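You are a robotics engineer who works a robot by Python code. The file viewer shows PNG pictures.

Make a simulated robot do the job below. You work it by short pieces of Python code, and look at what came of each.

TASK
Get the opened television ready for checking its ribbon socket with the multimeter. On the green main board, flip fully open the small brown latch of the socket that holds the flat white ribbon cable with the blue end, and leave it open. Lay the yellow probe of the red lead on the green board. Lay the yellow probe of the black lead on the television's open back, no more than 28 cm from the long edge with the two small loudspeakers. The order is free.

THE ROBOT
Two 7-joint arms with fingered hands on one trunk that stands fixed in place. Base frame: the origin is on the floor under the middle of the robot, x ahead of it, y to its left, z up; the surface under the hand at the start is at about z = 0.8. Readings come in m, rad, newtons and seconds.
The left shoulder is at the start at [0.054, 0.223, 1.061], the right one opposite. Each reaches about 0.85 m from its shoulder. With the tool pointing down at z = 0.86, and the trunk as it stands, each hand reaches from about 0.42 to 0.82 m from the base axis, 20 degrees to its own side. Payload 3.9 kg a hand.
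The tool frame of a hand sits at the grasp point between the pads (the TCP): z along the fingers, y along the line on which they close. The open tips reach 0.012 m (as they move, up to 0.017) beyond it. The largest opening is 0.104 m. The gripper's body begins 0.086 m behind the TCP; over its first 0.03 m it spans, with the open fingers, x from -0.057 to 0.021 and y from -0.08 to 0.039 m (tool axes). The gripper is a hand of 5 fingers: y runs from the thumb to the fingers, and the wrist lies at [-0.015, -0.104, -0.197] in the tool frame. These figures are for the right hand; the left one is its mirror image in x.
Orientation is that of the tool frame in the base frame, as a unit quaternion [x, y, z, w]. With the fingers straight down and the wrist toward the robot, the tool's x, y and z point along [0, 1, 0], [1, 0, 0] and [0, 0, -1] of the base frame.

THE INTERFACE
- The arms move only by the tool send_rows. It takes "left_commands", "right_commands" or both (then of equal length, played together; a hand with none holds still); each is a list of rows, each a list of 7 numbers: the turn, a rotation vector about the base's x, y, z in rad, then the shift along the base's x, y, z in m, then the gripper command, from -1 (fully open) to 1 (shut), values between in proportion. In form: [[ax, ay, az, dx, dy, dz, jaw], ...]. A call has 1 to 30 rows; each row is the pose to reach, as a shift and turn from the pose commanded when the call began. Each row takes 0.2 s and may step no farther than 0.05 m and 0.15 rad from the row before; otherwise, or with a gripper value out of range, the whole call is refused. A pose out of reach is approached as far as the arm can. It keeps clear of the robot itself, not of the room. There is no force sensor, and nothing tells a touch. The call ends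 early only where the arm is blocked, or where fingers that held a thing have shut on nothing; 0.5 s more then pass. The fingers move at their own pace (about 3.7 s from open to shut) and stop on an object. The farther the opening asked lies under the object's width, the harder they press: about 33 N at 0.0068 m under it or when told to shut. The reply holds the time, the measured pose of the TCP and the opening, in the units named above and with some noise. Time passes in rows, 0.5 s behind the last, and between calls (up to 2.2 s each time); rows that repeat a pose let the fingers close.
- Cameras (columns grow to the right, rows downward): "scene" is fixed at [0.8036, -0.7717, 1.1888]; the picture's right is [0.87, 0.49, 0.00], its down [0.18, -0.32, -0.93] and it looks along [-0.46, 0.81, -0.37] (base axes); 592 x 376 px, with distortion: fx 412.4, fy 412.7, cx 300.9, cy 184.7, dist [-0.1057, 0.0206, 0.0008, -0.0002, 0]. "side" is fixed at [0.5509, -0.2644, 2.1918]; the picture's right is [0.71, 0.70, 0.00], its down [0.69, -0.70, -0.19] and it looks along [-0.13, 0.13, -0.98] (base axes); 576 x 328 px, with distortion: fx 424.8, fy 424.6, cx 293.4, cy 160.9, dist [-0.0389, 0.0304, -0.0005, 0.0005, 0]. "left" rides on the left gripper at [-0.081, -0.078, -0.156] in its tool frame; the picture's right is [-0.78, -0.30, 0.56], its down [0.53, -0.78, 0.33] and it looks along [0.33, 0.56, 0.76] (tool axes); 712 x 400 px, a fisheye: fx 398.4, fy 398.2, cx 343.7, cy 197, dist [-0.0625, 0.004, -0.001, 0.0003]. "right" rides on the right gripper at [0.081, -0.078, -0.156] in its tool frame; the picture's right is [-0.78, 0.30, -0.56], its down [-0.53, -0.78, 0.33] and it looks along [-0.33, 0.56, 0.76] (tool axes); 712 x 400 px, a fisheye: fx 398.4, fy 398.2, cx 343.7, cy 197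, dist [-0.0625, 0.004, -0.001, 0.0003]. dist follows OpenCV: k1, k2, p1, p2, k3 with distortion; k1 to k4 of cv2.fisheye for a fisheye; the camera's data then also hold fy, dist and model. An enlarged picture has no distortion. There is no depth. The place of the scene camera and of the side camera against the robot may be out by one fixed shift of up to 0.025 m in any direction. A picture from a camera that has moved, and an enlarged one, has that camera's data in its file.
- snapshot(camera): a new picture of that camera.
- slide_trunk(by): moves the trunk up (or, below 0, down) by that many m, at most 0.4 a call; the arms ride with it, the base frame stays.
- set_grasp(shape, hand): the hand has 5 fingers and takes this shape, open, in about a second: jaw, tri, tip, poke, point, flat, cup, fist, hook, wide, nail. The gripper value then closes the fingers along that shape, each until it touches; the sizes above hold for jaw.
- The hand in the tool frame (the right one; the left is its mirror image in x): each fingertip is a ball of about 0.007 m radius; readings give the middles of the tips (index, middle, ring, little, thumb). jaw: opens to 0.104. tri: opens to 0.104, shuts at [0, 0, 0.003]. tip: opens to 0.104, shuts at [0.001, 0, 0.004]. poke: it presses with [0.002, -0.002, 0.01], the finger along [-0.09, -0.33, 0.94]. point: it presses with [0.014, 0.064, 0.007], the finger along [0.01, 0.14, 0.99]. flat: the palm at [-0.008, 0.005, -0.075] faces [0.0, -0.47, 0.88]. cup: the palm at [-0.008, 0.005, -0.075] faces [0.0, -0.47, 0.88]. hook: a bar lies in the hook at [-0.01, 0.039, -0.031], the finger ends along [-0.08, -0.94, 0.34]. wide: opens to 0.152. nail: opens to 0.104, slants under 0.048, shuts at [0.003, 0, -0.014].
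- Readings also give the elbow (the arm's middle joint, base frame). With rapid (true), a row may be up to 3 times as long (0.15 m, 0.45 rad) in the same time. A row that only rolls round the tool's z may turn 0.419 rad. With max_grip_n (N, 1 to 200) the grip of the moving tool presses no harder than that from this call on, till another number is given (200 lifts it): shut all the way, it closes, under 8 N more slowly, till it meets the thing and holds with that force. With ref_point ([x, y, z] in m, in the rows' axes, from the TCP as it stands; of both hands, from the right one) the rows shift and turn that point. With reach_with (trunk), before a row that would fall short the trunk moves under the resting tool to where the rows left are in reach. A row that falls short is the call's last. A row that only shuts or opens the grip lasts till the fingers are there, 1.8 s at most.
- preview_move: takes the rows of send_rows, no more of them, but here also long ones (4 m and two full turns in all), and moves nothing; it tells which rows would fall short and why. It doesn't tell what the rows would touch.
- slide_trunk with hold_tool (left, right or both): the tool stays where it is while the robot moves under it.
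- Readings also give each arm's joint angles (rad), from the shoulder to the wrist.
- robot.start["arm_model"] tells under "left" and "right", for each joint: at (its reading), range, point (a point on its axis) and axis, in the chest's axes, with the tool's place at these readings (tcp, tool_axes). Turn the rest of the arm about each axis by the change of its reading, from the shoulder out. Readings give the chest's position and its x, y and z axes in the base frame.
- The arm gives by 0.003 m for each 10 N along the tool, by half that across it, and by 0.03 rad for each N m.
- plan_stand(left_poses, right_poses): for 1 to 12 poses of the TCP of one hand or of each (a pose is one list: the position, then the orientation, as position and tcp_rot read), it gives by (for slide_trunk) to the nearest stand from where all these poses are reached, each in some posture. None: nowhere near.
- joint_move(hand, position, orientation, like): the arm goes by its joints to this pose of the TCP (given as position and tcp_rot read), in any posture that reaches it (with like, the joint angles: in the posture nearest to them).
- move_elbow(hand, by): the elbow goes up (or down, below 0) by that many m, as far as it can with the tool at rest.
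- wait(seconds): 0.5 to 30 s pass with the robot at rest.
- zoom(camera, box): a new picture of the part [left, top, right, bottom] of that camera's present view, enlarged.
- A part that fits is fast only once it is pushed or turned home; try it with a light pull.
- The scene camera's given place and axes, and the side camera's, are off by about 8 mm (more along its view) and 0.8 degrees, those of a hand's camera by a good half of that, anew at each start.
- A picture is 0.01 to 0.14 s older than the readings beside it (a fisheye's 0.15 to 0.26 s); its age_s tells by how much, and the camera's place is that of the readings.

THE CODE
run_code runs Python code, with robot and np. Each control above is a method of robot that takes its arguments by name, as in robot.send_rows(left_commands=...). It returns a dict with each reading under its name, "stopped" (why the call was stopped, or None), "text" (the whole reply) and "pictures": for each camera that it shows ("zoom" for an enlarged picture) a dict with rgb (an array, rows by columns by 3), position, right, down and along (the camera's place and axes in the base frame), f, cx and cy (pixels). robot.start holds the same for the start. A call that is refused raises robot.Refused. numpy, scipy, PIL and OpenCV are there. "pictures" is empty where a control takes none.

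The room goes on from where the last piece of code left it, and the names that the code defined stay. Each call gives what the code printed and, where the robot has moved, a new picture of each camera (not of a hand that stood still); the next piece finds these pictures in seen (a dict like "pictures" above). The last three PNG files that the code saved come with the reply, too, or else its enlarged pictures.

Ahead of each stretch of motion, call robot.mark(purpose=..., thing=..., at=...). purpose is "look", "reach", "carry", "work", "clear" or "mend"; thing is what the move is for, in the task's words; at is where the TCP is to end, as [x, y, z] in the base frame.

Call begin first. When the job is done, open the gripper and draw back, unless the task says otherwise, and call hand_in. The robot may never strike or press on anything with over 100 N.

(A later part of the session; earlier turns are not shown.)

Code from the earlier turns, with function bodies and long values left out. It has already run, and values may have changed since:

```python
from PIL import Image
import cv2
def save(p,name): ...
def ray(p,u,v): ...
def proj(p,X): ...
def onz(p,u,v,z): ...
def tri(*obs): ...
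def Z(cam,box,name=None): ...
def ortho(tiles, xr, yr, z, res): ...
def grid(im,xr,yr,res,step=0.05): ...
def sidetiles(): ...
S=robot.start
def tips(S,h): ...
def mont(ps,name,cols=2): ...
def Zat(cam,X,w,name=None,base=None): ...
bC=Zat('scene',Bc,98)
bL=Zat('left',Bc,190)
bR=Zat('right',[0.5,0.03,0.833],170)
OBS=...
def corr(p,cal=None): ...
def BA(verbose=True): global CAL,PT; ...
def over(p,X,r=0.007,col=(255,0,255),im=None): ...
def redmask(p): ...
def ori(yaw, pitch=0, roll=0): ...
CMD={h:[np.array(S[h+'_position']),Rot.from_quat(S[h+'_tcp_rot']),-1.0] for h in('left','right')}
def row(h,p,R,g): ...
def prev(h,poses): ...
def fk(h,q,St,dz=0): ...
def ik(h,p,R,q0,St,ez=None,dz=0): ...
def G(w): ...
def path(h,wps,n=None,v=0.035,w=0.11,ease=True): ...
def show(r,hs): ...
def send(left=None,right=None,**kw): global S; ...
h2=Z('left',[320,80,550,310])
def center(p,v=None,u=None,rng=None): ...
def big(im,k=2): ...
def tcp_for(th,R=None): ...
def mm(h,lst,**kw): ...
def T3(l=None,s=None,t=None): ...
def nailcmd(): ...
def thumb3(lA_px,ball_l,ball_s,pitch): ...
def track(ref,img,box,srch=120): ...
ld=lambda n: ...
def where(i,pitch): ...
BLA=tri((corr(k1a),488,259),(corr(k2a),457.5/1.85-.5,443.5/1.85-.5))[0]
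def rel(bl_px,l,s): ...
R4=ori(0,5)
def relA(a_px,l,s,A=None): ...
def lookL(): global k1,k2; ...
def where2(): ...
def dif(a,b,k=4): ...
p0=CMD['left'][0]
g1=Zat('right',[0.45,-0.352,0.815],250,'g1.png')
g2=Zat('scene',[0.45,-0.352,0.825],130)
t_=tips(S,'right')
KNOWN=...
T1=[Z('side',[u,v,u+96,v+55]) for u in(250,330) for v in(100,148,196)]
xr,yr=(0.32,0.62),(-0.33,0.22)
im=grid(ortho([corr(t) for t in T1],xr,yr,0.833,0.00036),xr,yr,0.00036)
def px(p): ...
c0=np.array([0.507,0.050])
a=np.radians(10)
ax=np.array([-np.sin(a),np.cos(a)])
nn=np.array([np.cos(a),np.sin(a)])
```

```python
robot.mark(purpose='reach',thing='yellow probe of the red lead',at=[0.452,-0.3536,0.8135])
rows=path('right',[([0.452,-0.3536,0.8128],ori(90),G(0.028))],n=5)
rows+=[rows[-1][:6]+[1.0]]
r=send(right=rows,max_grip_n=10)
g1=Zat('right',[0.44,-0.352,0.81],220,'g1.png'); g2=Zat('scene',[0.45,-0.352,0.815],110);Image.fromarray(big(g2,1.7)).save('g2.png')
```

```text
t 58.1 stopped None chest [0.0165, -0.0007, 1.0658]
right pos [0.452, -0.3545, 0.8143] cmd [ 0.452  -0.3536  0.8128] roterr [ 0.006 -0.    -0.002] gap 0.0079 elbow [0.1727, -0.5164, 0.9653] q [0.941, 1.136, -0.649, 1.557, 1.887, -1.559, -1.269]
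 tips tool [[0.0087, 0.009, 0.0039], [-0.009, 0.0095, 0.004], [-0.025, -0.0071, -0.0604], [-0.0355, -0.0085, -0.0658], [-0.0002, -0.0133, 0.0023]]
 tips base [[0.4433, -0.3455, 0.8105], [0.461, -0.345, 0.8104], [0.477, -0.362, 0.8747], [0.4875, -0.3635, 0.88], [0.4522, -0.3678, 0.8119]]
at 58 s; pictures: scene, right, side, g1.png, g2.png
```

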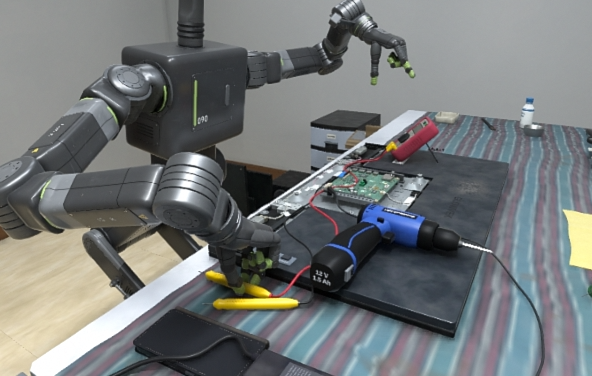

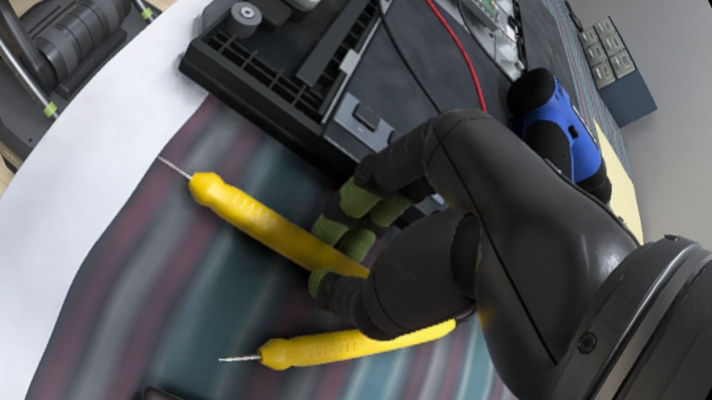

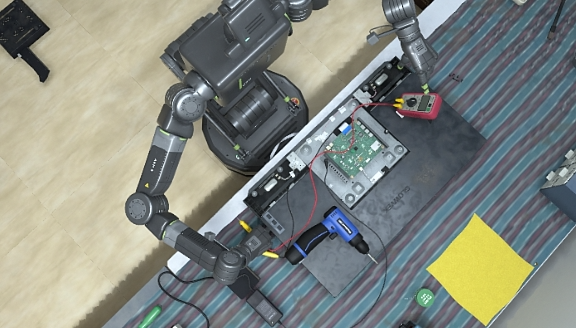

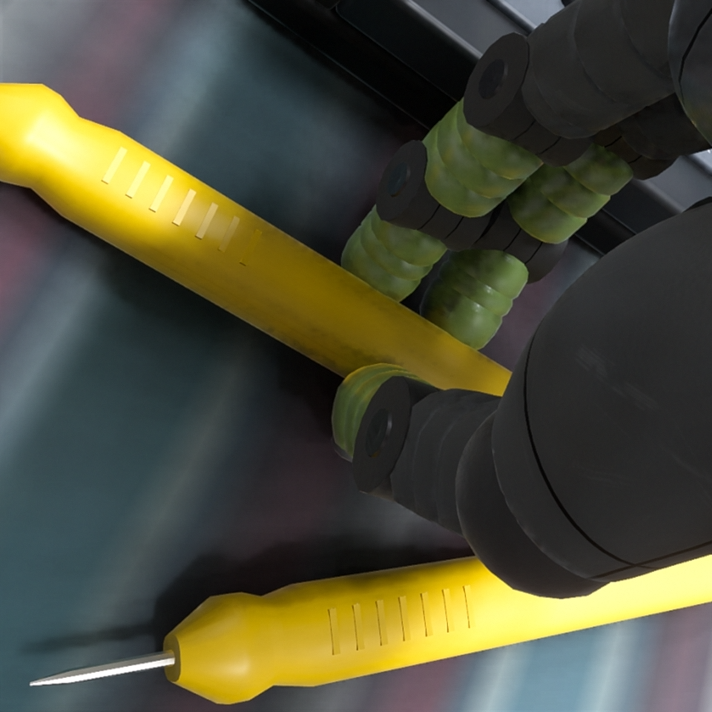

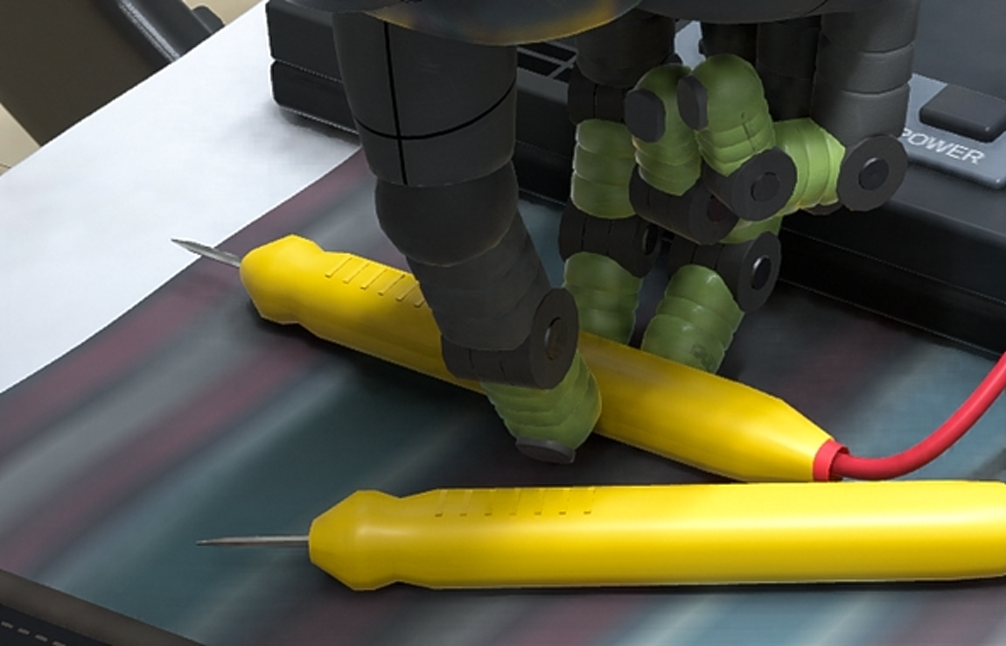

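```python
robot.mark(purpose='carry',thing='yellow probe of the red lead',at=[0.5075,0.051,0.8435])
r=send(right=path('right',[([0.452,-0.3536,0.84],ori(90),1),([0.45,-0.345,0.885],ori(87),1)],n=7))
g1=Z('right',[140,110,400,370],'g1.png'); g2=Zat('scene',[0.44,-0.345,0.875],130);Image.fromarray(big(g2,1.7)).save('g2.png')
```

```text
t 60.0 stopped None chest [0.0165, -0.0008, 1.0658]
right pos [0.4503, -0.3472, 0.8854] cmd [ 0.45  -0.345  0.885] roterr [0.0021 0.0019 0.0004] gap 0.0083 elbow [0.1793, -0.5176, 0.9817] q [1.068, 1.143, -0.602, 1.611, 1.92, -1.656, -1.089]
 tips tool [[0.0087, 0.009, 0.0039], [-0.009, 0.0095, 0.004], [-0.0252, -0.0043, -0.0663], [-0.0366, -0.0065, -0.0708], [-0.0002, -0.0133, 0.0023]]
 tips base [[0.4421, -0.3378, 0.8815], [0.4598, -0.3382, 0.8814], [0.4754, -0.3529, 0.9516], [0.4867, -0.3557, 0.9561], [0.4498, -0.3605, 0.8831]]
at 60 s; pictures: scene, right, side, g1.png, g2.png
```

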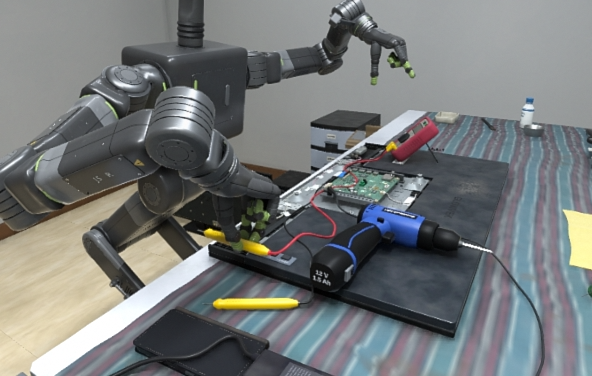

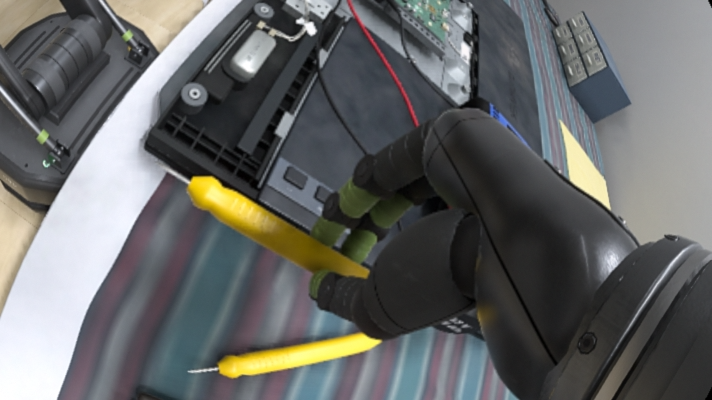

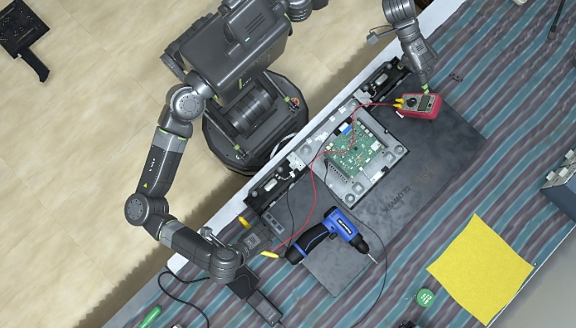

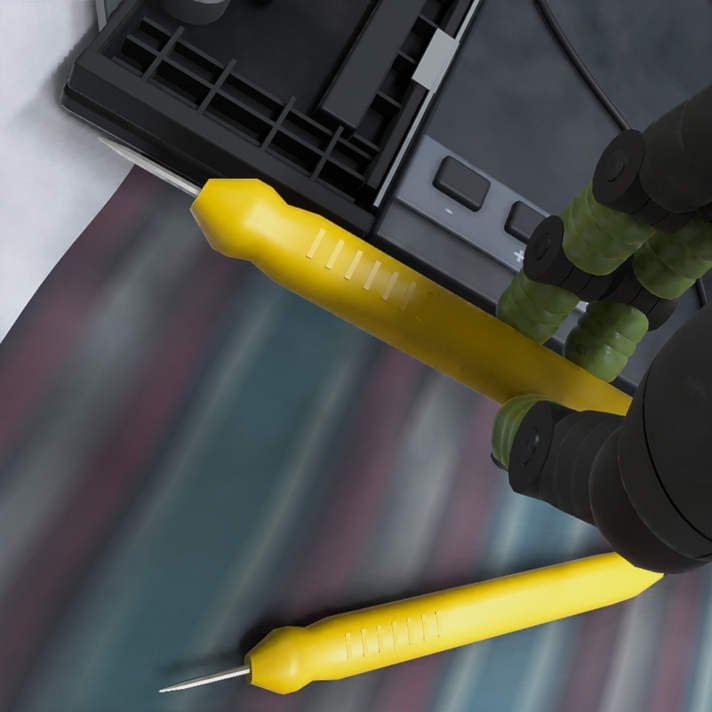

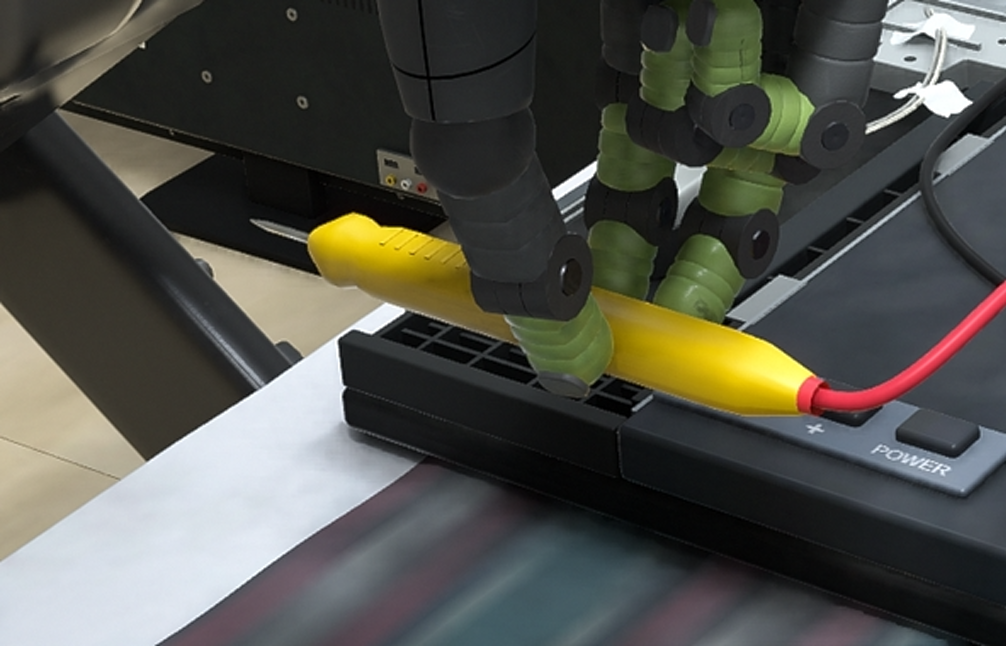

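```python
r=send(right=path('right',[([0.455,-0.27,0.935],ori(72),1),([0.48,-0.07,0.945],ori(35),1)],n=14))
def views(nm='v'):
    global v1,v2
    v1=Z('scene',[255,120,455,300]); v2=Z('side',[250,110,420,250])
    Image.fromarray(big(v1,1.8)).save(nm+'1.png');Image.fromarray(big(v2,1.8)).save(nm+'2.png')
views()
```

```text
t 63.9 stopped None chest [0.0162, 0.0003, 1.0669]
right pos [0.4793, -0.0682, 0.9472] cmd [ 0.48  -0.07   0.945] roterr [-0.0009 -0.0018  0.0013] gap 0.0086 elbow [0.3255, -0.3911, 0.9896] q [1.429, 0.593, -0.922, 2.039, 1.131, -1.597, 0.625]
 tips tool [[0.0087, 0.009, 0.0039], [-0.009, 0.0095, 0.004], [-0.0252, -0.0043, -0.0663], [-0.0366, -0.0065, -0.0708], [-0.0002, -0.0133, 0.0023]]
 tips base [[0.4817, -0.0559, 0.9433], [0.4923, -0.0701, 0.9432], [0.4901, -0.0912, 1.0135], [0.4949, -0.1018, 1.0181], [0.4685, -0.076, 0.9449]]
at 64 s; pictures: scene, right, side, v1.png, v2.png
```

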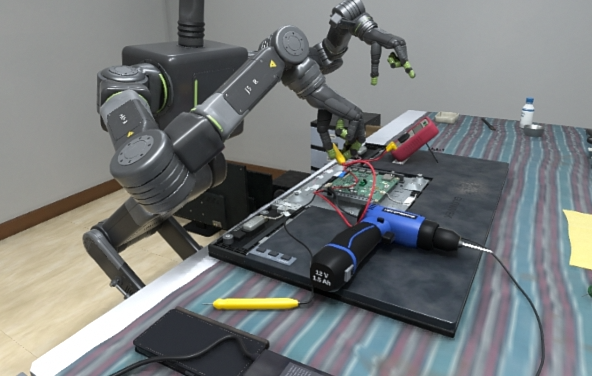

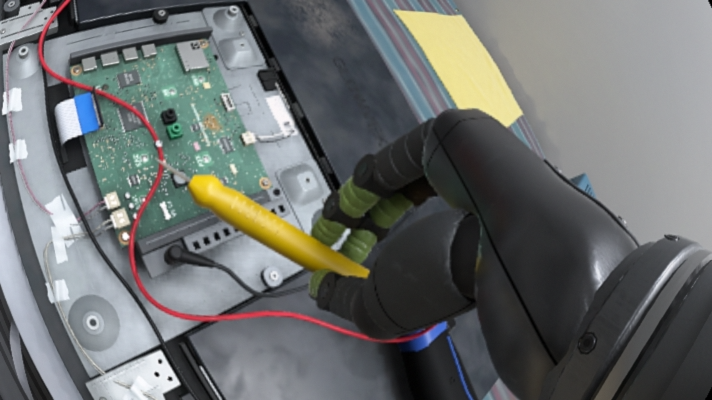

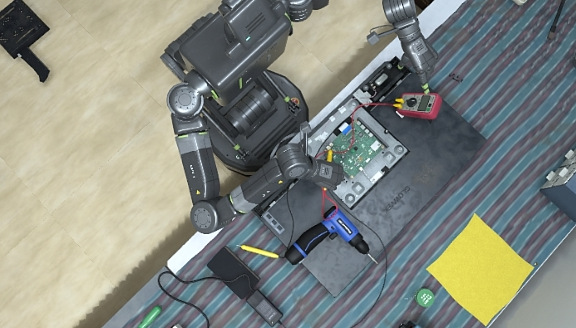

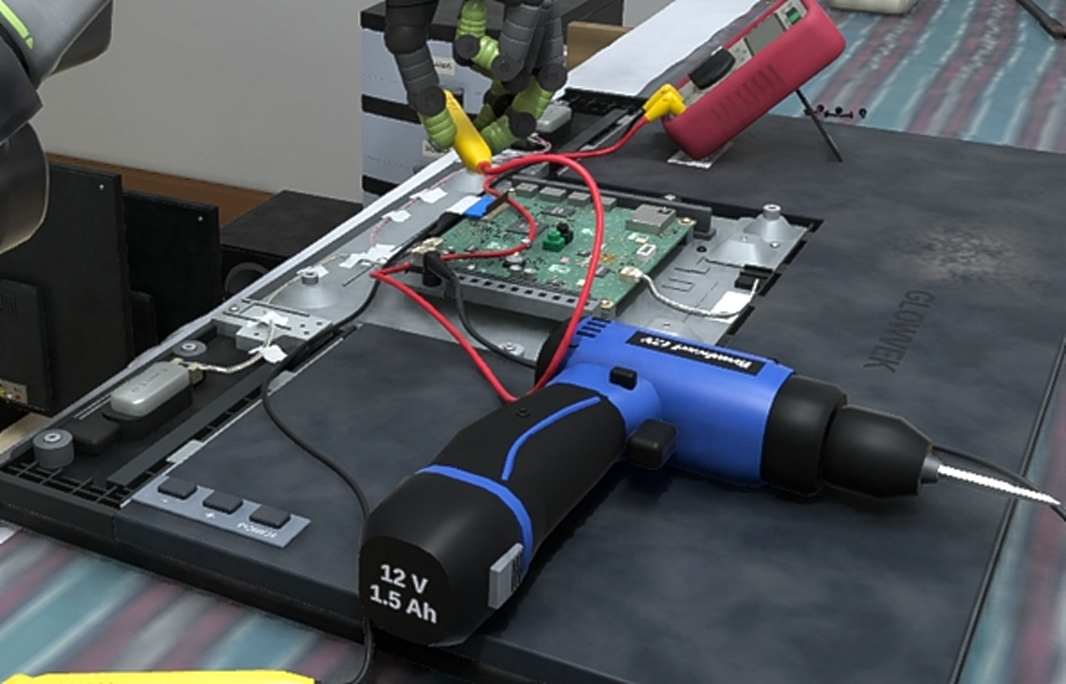

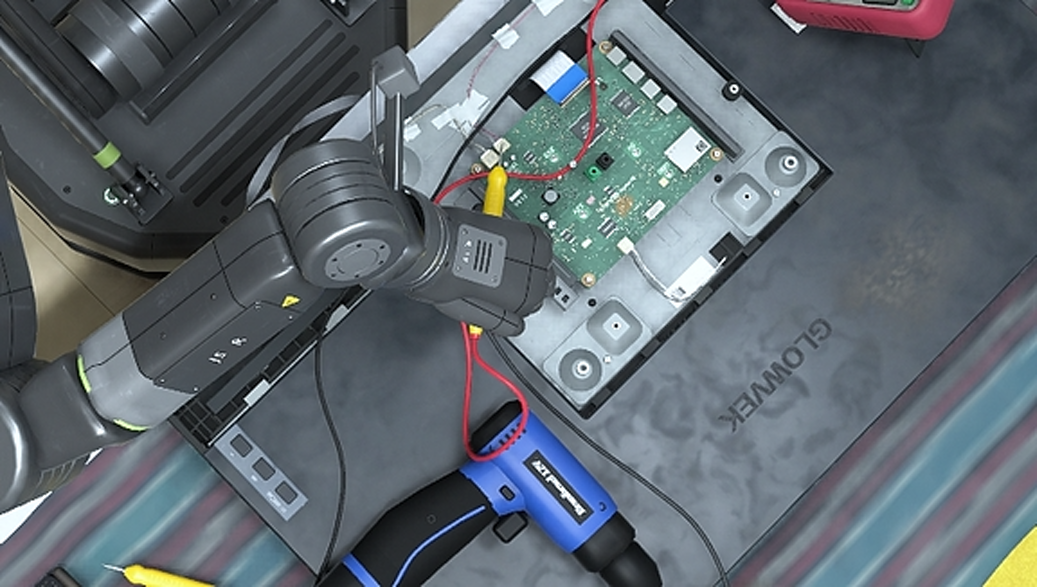

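```python
r=send(right=path('right',[([0.502,0.025,0.915],ori(14),1),([0.5075,0.050,0.860],ori(8),1)],n=11))
views()
g1=Z('right',[130,80,420,370],'g1.png')
```

```text
t 66.5 stopped None chest [0.0158, 0.0013, 1.0668]
right pos [0.5072, 0.0505, 0.8611] cmd [0.5075 0.05   0.86  ] roterr [-0.0009 -0.0072 -0.0008] gap 0.0086 elbow [0.3657, -0.2724, 0.9815] q [1.45, 0.206, -1.281, 1.792, 0.709, -1.676, 1.25]
 tips tool [[0.0087, 0.009, 0.0039], [-0.009, 0.0095, 0.004], [-0.0252, -0.0043, -0.0663], [-0.0366, -0.0065, -0.0708], [-0.0002, -0.0133, 0.0023]]
 tips base [[0.5149, 0.0604, 0.8572], [0.5179, 0.0429, 0.8572], [0.506, 0.025, 0.9274], [0.5053, 0.0134, 0.9319], [0.4941, 0.0485, 0.8587]]
at 67 s; pictures: scene, right, side, v1.png, v2.png, g1.png
```

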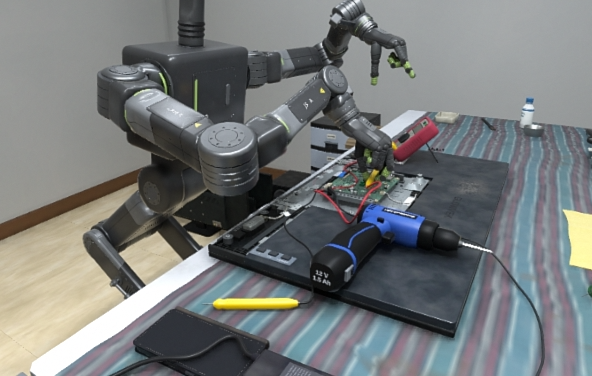

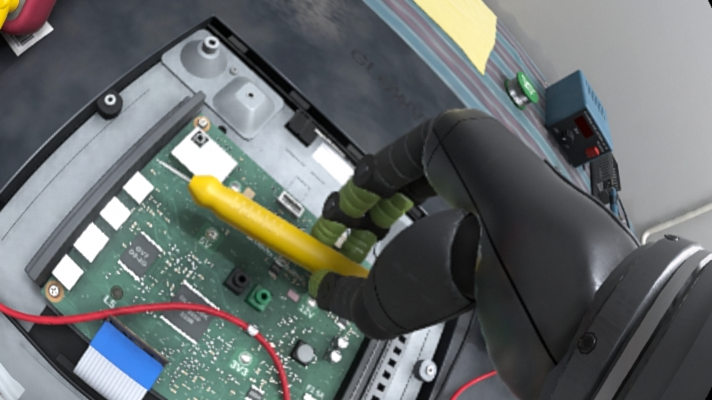

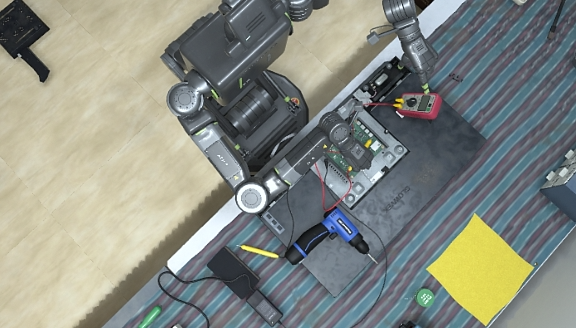

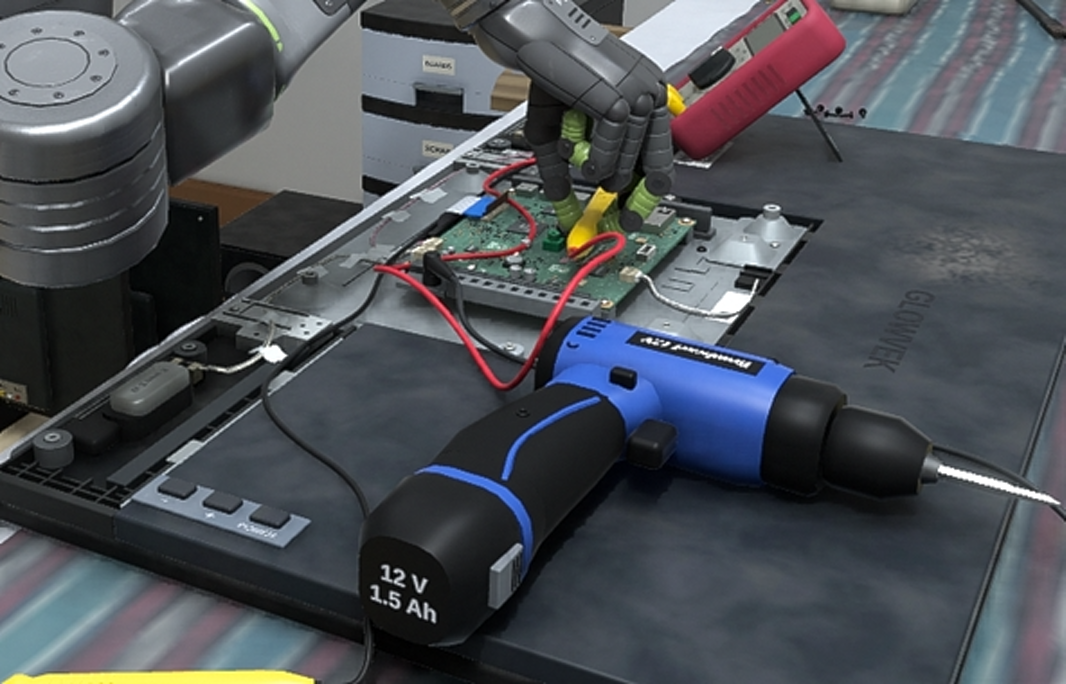

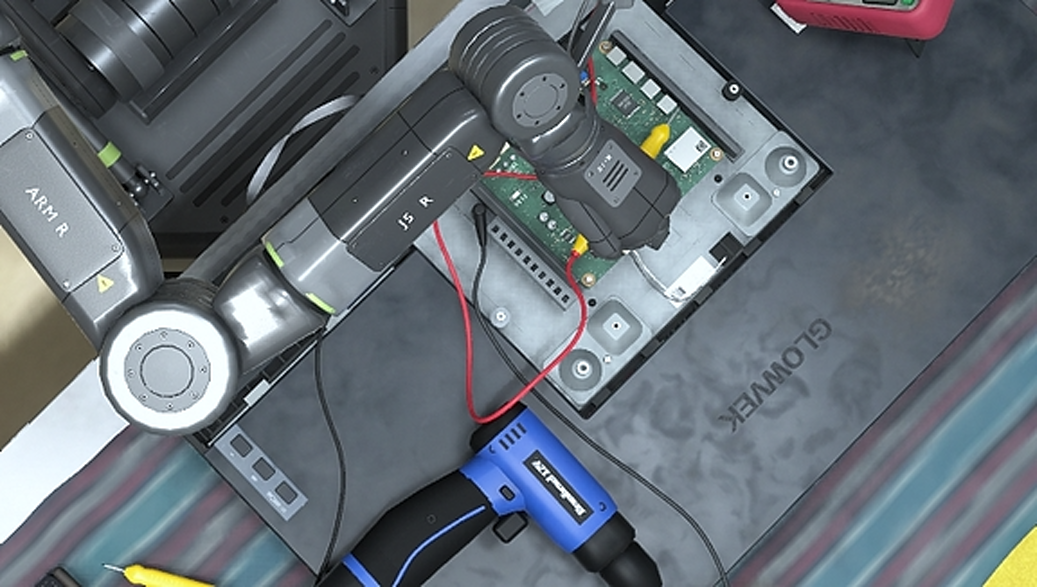

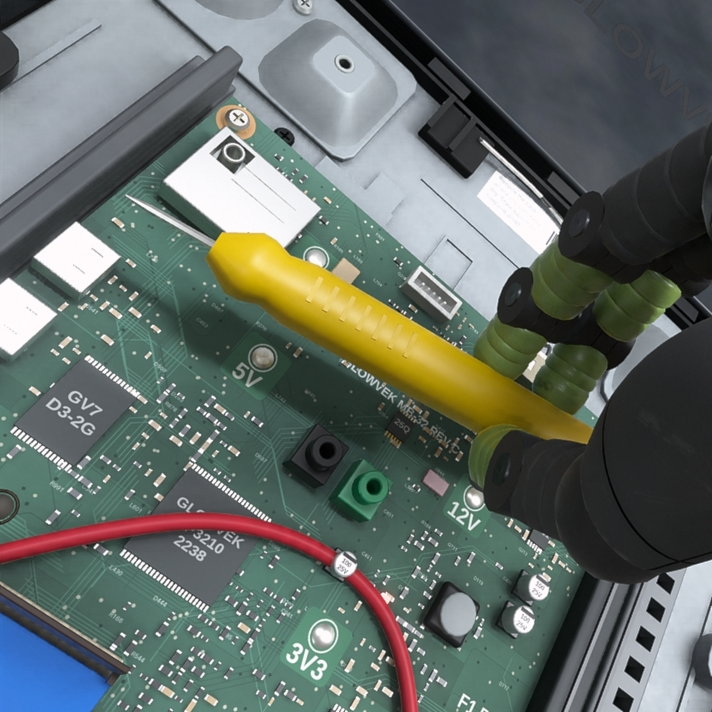

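```python
print('base',tri((corr(g1),217,247),(corr(v2),666/1.8,126/1.8)),'tail',tri((corr(v1),573/1.8,251/1.8),(corr(v2),578/1.8,251/1.8)))
print(proj(corr(g1),[PT['green'],PT['sFL']]))
rows=path('right',[([0.508,0.051,0.8425],ori(8),1)],n=5)
r=send(right=rows)
robot.mark(purpose='clear',thing='yellow probe of the red lead',at=[0.508,0.051,0.8435])
r=send(right=[[0,0,0,0,0,0,G(0.018)]])
def views(nm='v'):
    global v1,v2
    v1=Z('scene',[300,150,420,230]); v2=Z('side',[280,115,410,215])
    Image.fromarray(big(v1,1.8)).save(nm+'1.png');Image.fromarray(big(v2,1.8)).save(nm+'2.png')
views()
g1=Z('right',[130,80,420,370],'g1.png')
```

```text
base (array([0.4935, 0.127 , 0.8564]), [0.0010727164934511285, 0.0010727164934512153]) tail (array([0.5124, 0.0073, 0.8553]), [0.0008780311330324834, 0.0008780311330324742])
[[376.9178 489.4276]
 [234.2473 114.8391]]
t 67.8 stopped None chest [0.0158, 0.0012, 1.0668]
right pos [0.5067, 0.0499, 0.8443] cmd [0.508  0.051  0.8425] roterr [-0.0009 -0.0072 -0.0008] gap 0.0086 elbow [0.3667, -0.2761, 0.9712] q [1.421, 0.215, -1.3, 1.794, 0.677, -1.651, 1.257]
 tips tool [[0.0087, 0.009, 0.0039], [-0.009, 0.0095, 0.004], [-0.0252, -0.0043, -0.0663], [-0.0366, -0.0065, -0.0708], [-0.0002, -0.0133, 0.0023]]
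 tips base [[0.5144, 0.0598, 0.8404], [0.5174, 0.0423, 0.8404], [0.5055, 0.0244, 0.9106], [0.5048, 0.0128, 0.9151], [0.4936, 0.0479, 0.8419]]
t 69.0 stopped None chest [0.0157, 0.0012, 1.0668]
right pos [0.5066, 0.0504, 0.8446] cmd [0.508  0.051  0.8425] roterr [-0.003   0.0026  0.002 ] gap 0.0159 elbow [0.3662, -0.2719, 0.9704] q [1.422, 0.209, -1.299, 1.785, 0.686, -1.656, 1.25]
 tips tool [[0.0098, 0.0144, 0.0037], [-0.0091, 0.0131, 0.0039], [-0.0252, -0.0043, -0.0663], [-0.0366, -0.0065, -0.0708], [0.0006, -0.0194, 0.0032]]
 tips base [[0.5195, 0.0621, 0.8408], [0.5208, 0.0432, 0.8407], [0.5061, 0.025, 0.911], [0.5055, 0.0135, 0.9155], [0.4873, 0.0482, 0.8415]]
at 69 s; pictures: scene, right, side, v1.png, v2.png, g1.png
```

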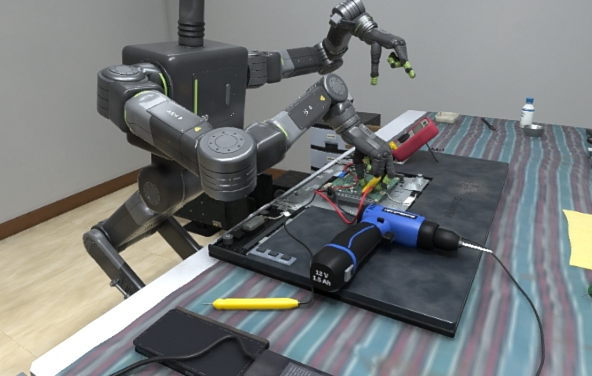

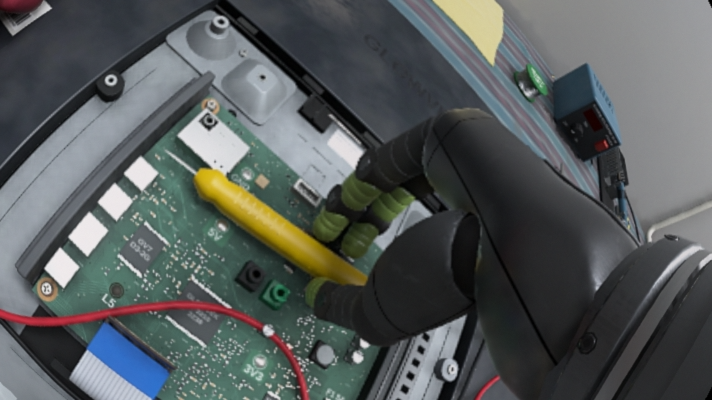

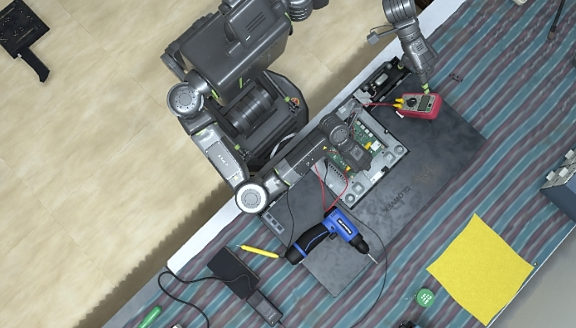

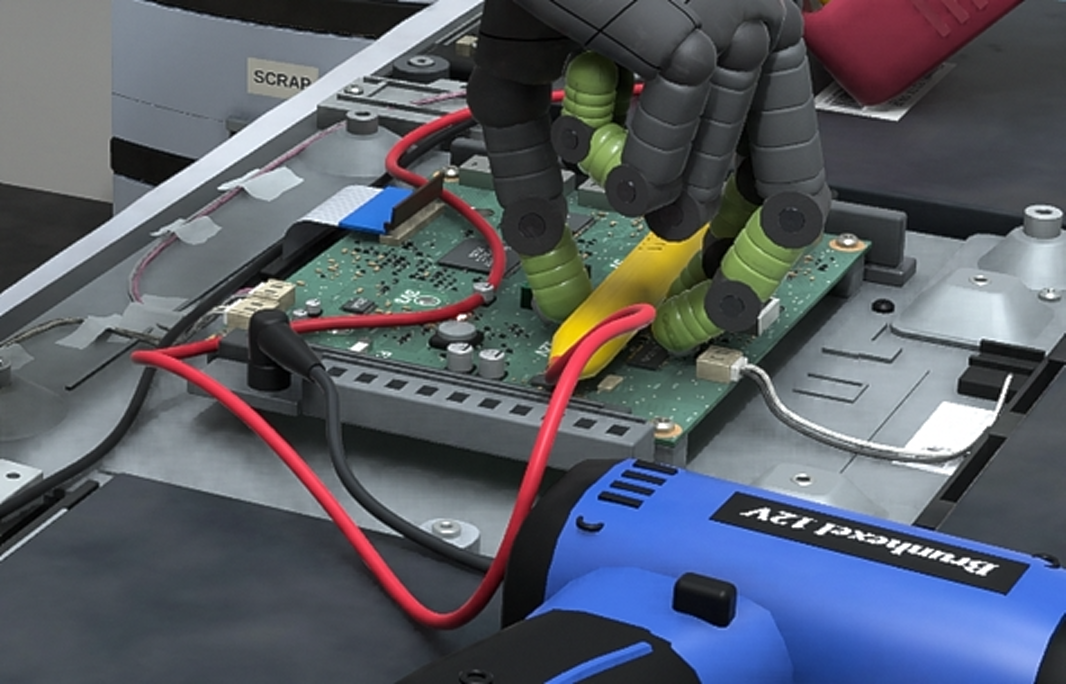

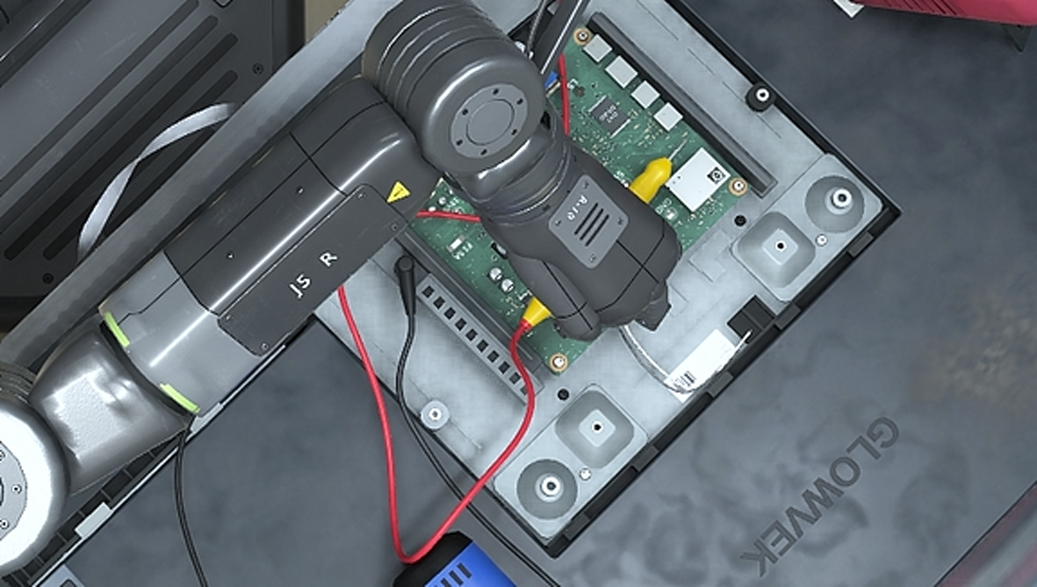

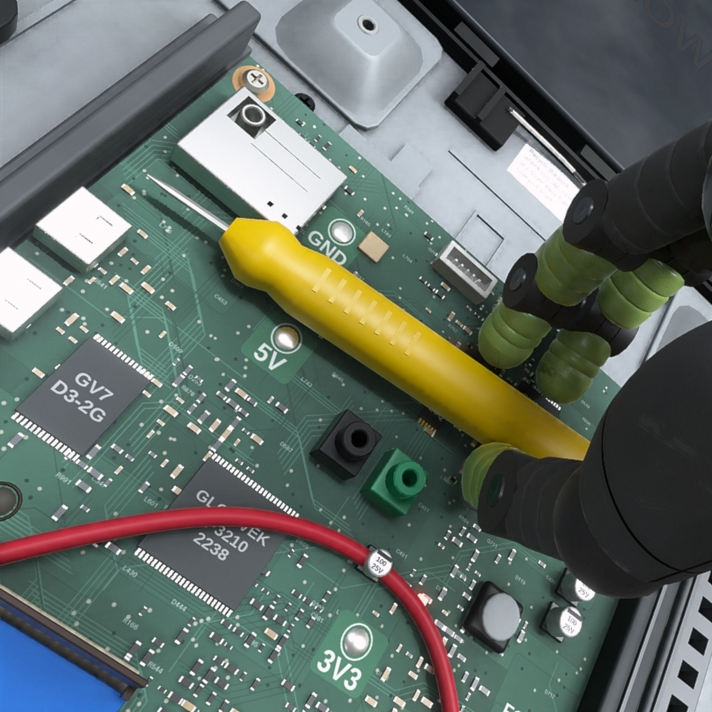

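```python
BG=np.array([0.4963,-0.3782,0.8125])
prev('right',[([0.507,0.05,0.89],ori(8)),([0.48,-0.15,0.96],ori(55)),([0.485,-0.35,0.925],ori(110)),(BG+[0,0,0.04],ori(119.8)),(BG,ori(119.8)),([0.46,-0.25,0.84],ori(103))])
robot.mark(purpose='clear',thing='yellow probe of the red lead',at=[0.507,0.048,0.885])
r=send(right=path('right',[([0.508,0.051,0.858],ori(8),G(0.022)),([0.507,0.048,0.885],ori(9),G(0.03))],n=6))
views()
```

```text
every row is in reach
right fingertips at the last pose, as now bent (base frame): [[0.447, -0.24, 0.837], [0.465, -0.236, 0.837], [0.484, -0.25, 0.907], [0.497, -0.249, 0.912], [0.463, -0.27, 0.838]]
t 70.6 stopped None chest [0.0157, 0.0012, 1.0668]
right pos [0.5051, 0.0463, 0.887] cmd [0.507 0.048 0.885] roterr [ 0.0004 -0.0056 -0.0014] gap 0.0282 elbow [0.3684, -0.2727, 0.99] q [1.48, 0.208, -1.232, 1.805, 0.749, -1.714, 1.216]
 tips tool [[0.0093, 0.0221, 0.0042], [-0.0093, 0.0219, 0.0033], [-0.0251, -0.007, -0.0562], [-0.0357, -0.0089, -0.0621], [-0.0002, -0.0232, 0.0034]]
 tips base [[0.5255, 0.0589, 0.8829], [0.5282, 0.0405, 0.8838], [0.5018, 0.0204, 0.9432], [0.5015, 0.0096, 0.9491], [0.4822, 0.0425, 0.8835]]
at 71 s; pictures: scene, right, side, v1.png, v2.png
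```

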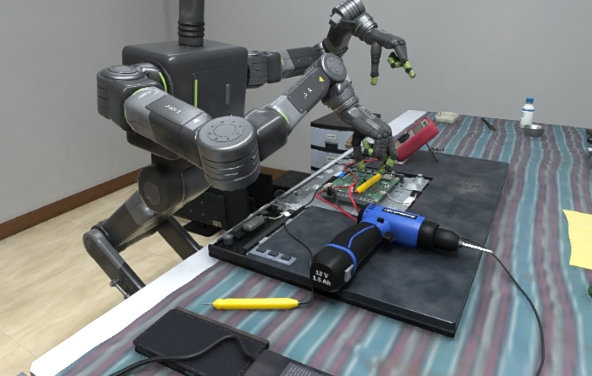

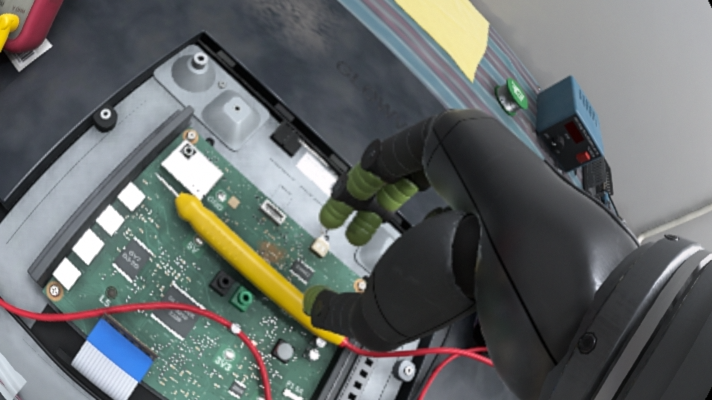

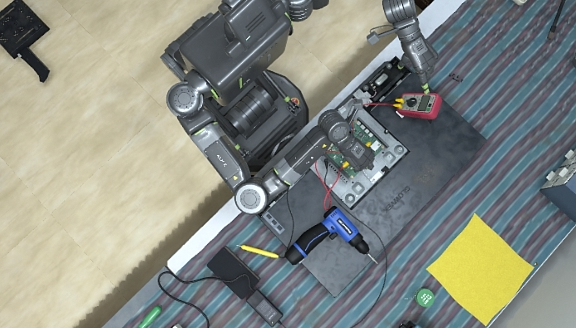

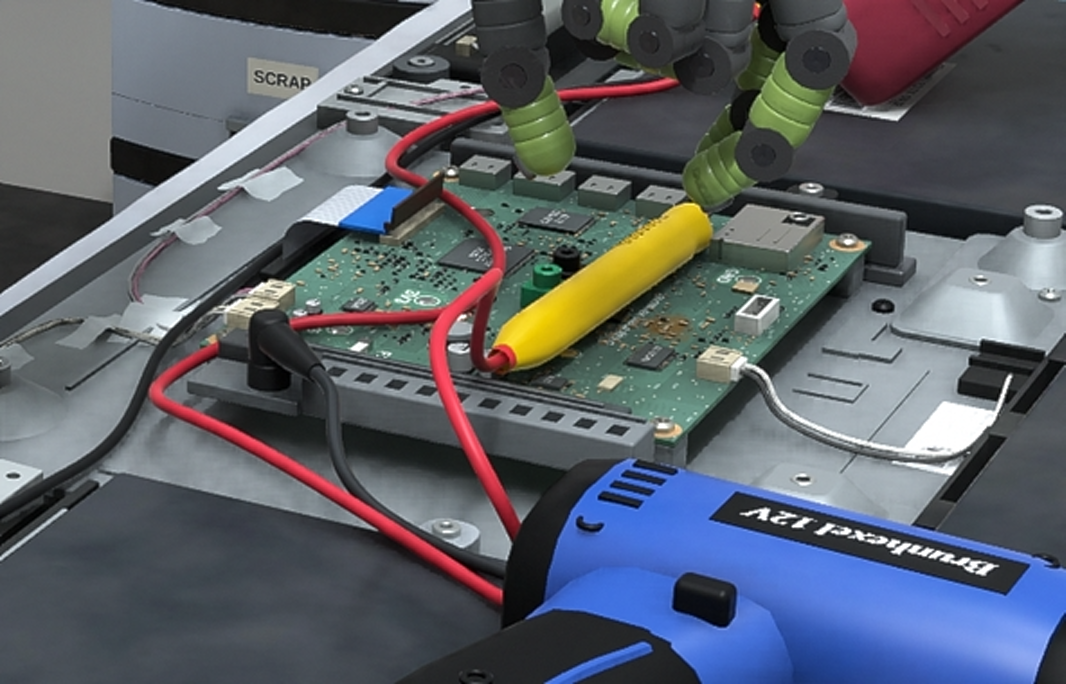

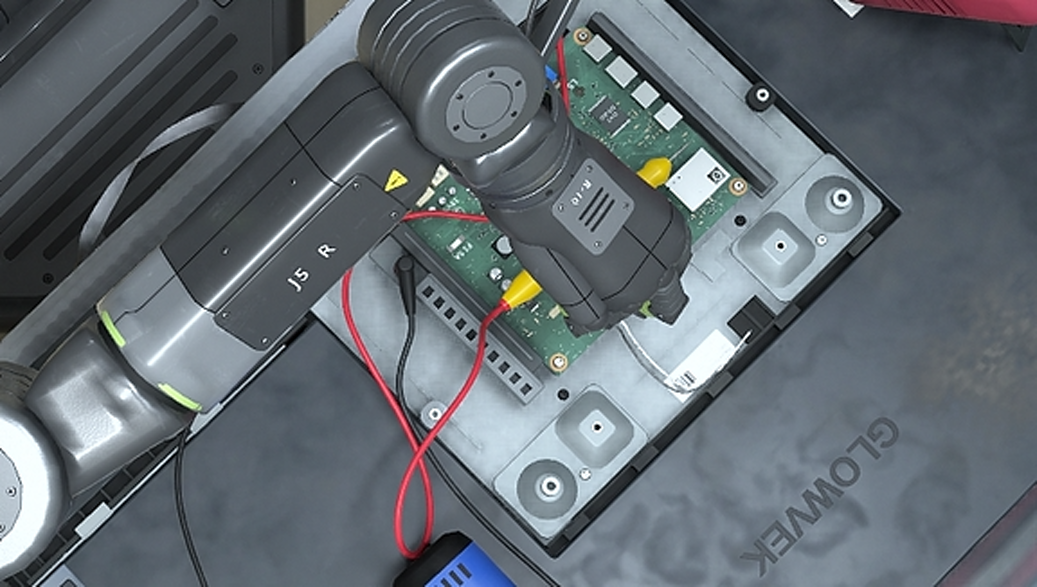

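```python
robot.mark(purpose='reach',thing='yellow probe of the black lead',at=BG.tolist())
r=send(right=path('right',[([0.498,0.02,0.935],ori(16),G(0.03)),([0.478,-0.15,0.965],ori(58),G(0.031)),([0.485,-0.35,0.925],ori(110),G(0.031)),(BG+[0,0,0.04],ori(119.8),G(0.031))],n=24))
g1=Zat('right',[0.48,-0.39,0.81],280); g2=Zat('side',[0.48,-0.33,0.825],130)
Image.fromarray(over(g1,[PT['btip'],PT['bbase'],PT['btail']],r=0.001)).save('g1.png');Image.fromarray(big(g2,1.7)).save('g2.png')
```

```text
t 75.8 stopped None chest [0.0152, 0.0003, 1.0666]
right pos [0.4947, -0.3814, 0.8544] cmd [ 0.4963 -0.3782  0.8525] roterr [-0.001   0.0039 -0.0025] gap 0.0294 elbow [0.2583, -0.4746, 1.0176] q [1.457, 0.932, -1.105, 1.093, 1.943, -1.936, -1.82]
 tips tool [[0.0093, 0.0221, 0.0042], [-0.0088, 0.0228, 0.0039], [-0.0251, -0.007, -0.0562], [-0.0357, -0.0089, -0.0621], [-0.0002, -0.0232, 0.0034]]
 tips base [[0.4757, -0.3668, 0.8503], [0.4911, -0.3572, 0.8505], [0.5202, -0.375, 0.9105], [0.5304, -0.3714, 0.9164], [0.5063, -0.4015, 0.851]]
at 76 s; pictures: scene, right, side, g1.png, g2.png
```

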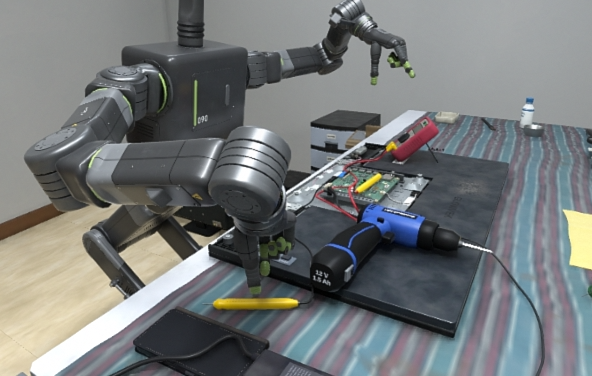

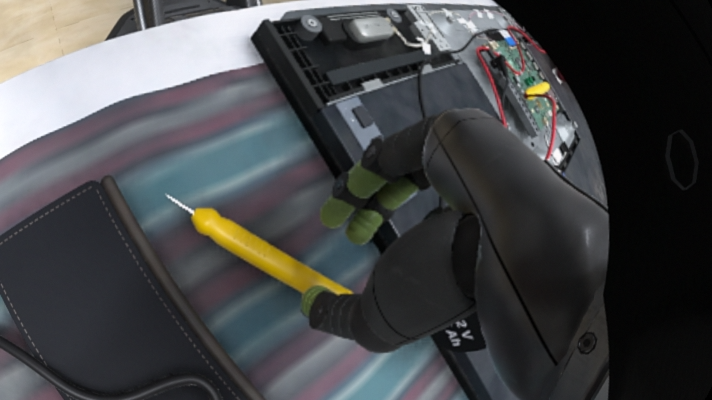

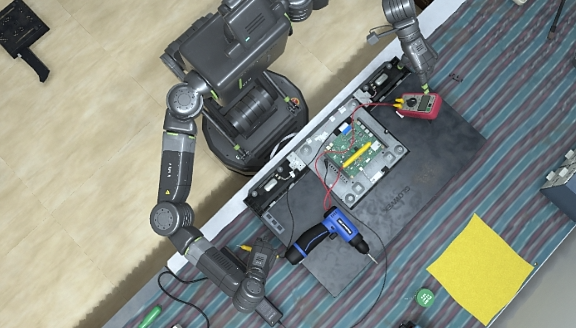

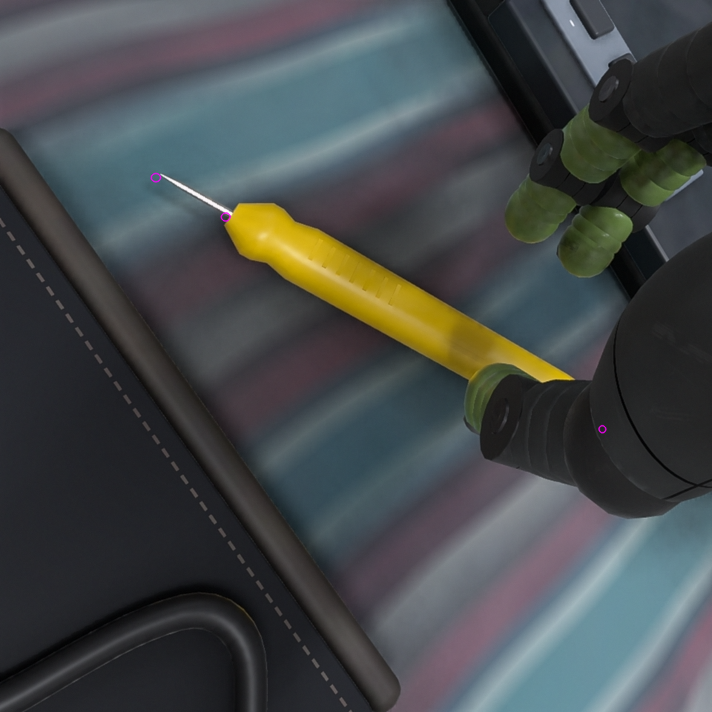

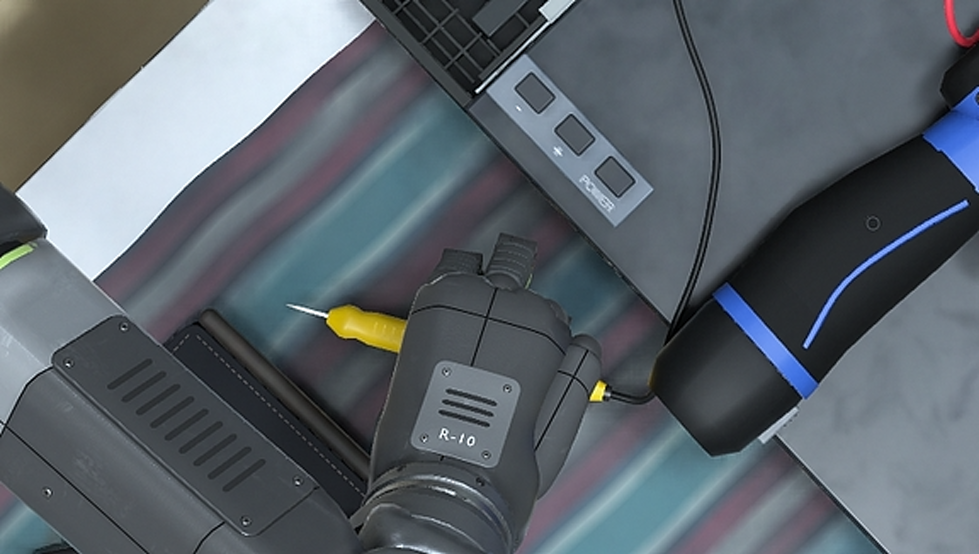

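```python
B2=BG+[0.0003,0.002,0]
rows=path('right',[(B2,ori(119.8),G(0.028))],n=5)
rows+=[rows[-1][:6]+[1.0]]
r=send(right=rows,max_grip_n=10)
if 0.006<r['right_finger_gap']<0.014 and not r['stopped']:
    robot.mark(purpose='carry',thing='yellow probe of the black lead',at=[0.462,-0.232,0.838])
    r=send(right=path('right',[(B2+[-0.012,0,0.014],ori(119),1),(B2+[-0.034,0.004,0.042],ori(117),1),([0.455,-0.345,0.885],ori(113),1)],n=9))
g2=Zat('scene',[0.48,-0.28,0.85],190);Image.fromarray(big(g2,1.7)).save('g2.png')
```

```text
t 79.3 stopped None chest [0.0152, 0.0003, 1.0665]
right pos [0.4959, -0.3772, 0.8129] cmd [ 0.4966 -0.3762  0.8125] roterr [-0.0024  0.0014 -0.0025] gap 0.0081 elbow [0.2563, -0.4719, 0.9982] q [1.382, 0.92, -1.107, 1.082, 1.915, -1.869, -1.868]
 tips tool [[0.0083, 0.0091, 0.0043], [-0.0093, 0.0103, 0.004], [-0.0249, -0.0056, -0.0636], [-0.0364, -0.0066, -0.0688], [-0.0006, -0.0142, 0.0031]]
 tips base [[0.4842, -0.3734, 0.8086], [0.4989, -0.3637, 0.8089], [0.5204, -0.3696, 0.8764], [0.5309, -0.3648, 0.8816], [0.5034, -0.3893, 0.8098]]
t 81.5 stopped None chest [0.015, 0.0004, 1.0662]
right pos [0.4539, -0.3458, 0.8861] cmd [ 0.455 -0.345  0.885] roterr [ 0.0063 -0.0008  0.0012] gap 0.0081 elbow [0.2147, -0.5083, 1.0181] q [1.426, 1.082, -1.056, 1.435, 2.063, -1.81, -1.52]
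 tips tool [[0.0083, 0.0091, 0.0043], [-0.0093, 0.0103, 0.004], [-0.025, -0.0049, -0.065], [-0.0377, -0.0061, -0.07], [-0.0006, -0.0142, 0.0031]]
 tips base [[0.4427, -0.3407, 0.8818], [0.4584, -0.3327, 0.8822], [0.4788, -0.3409, 0.9512], [0.4909, -0.3371, 0.9562], [0.46, -0.3586, 0.8829]]
at 82 s; pictures: scene, right, side, g2.png
```

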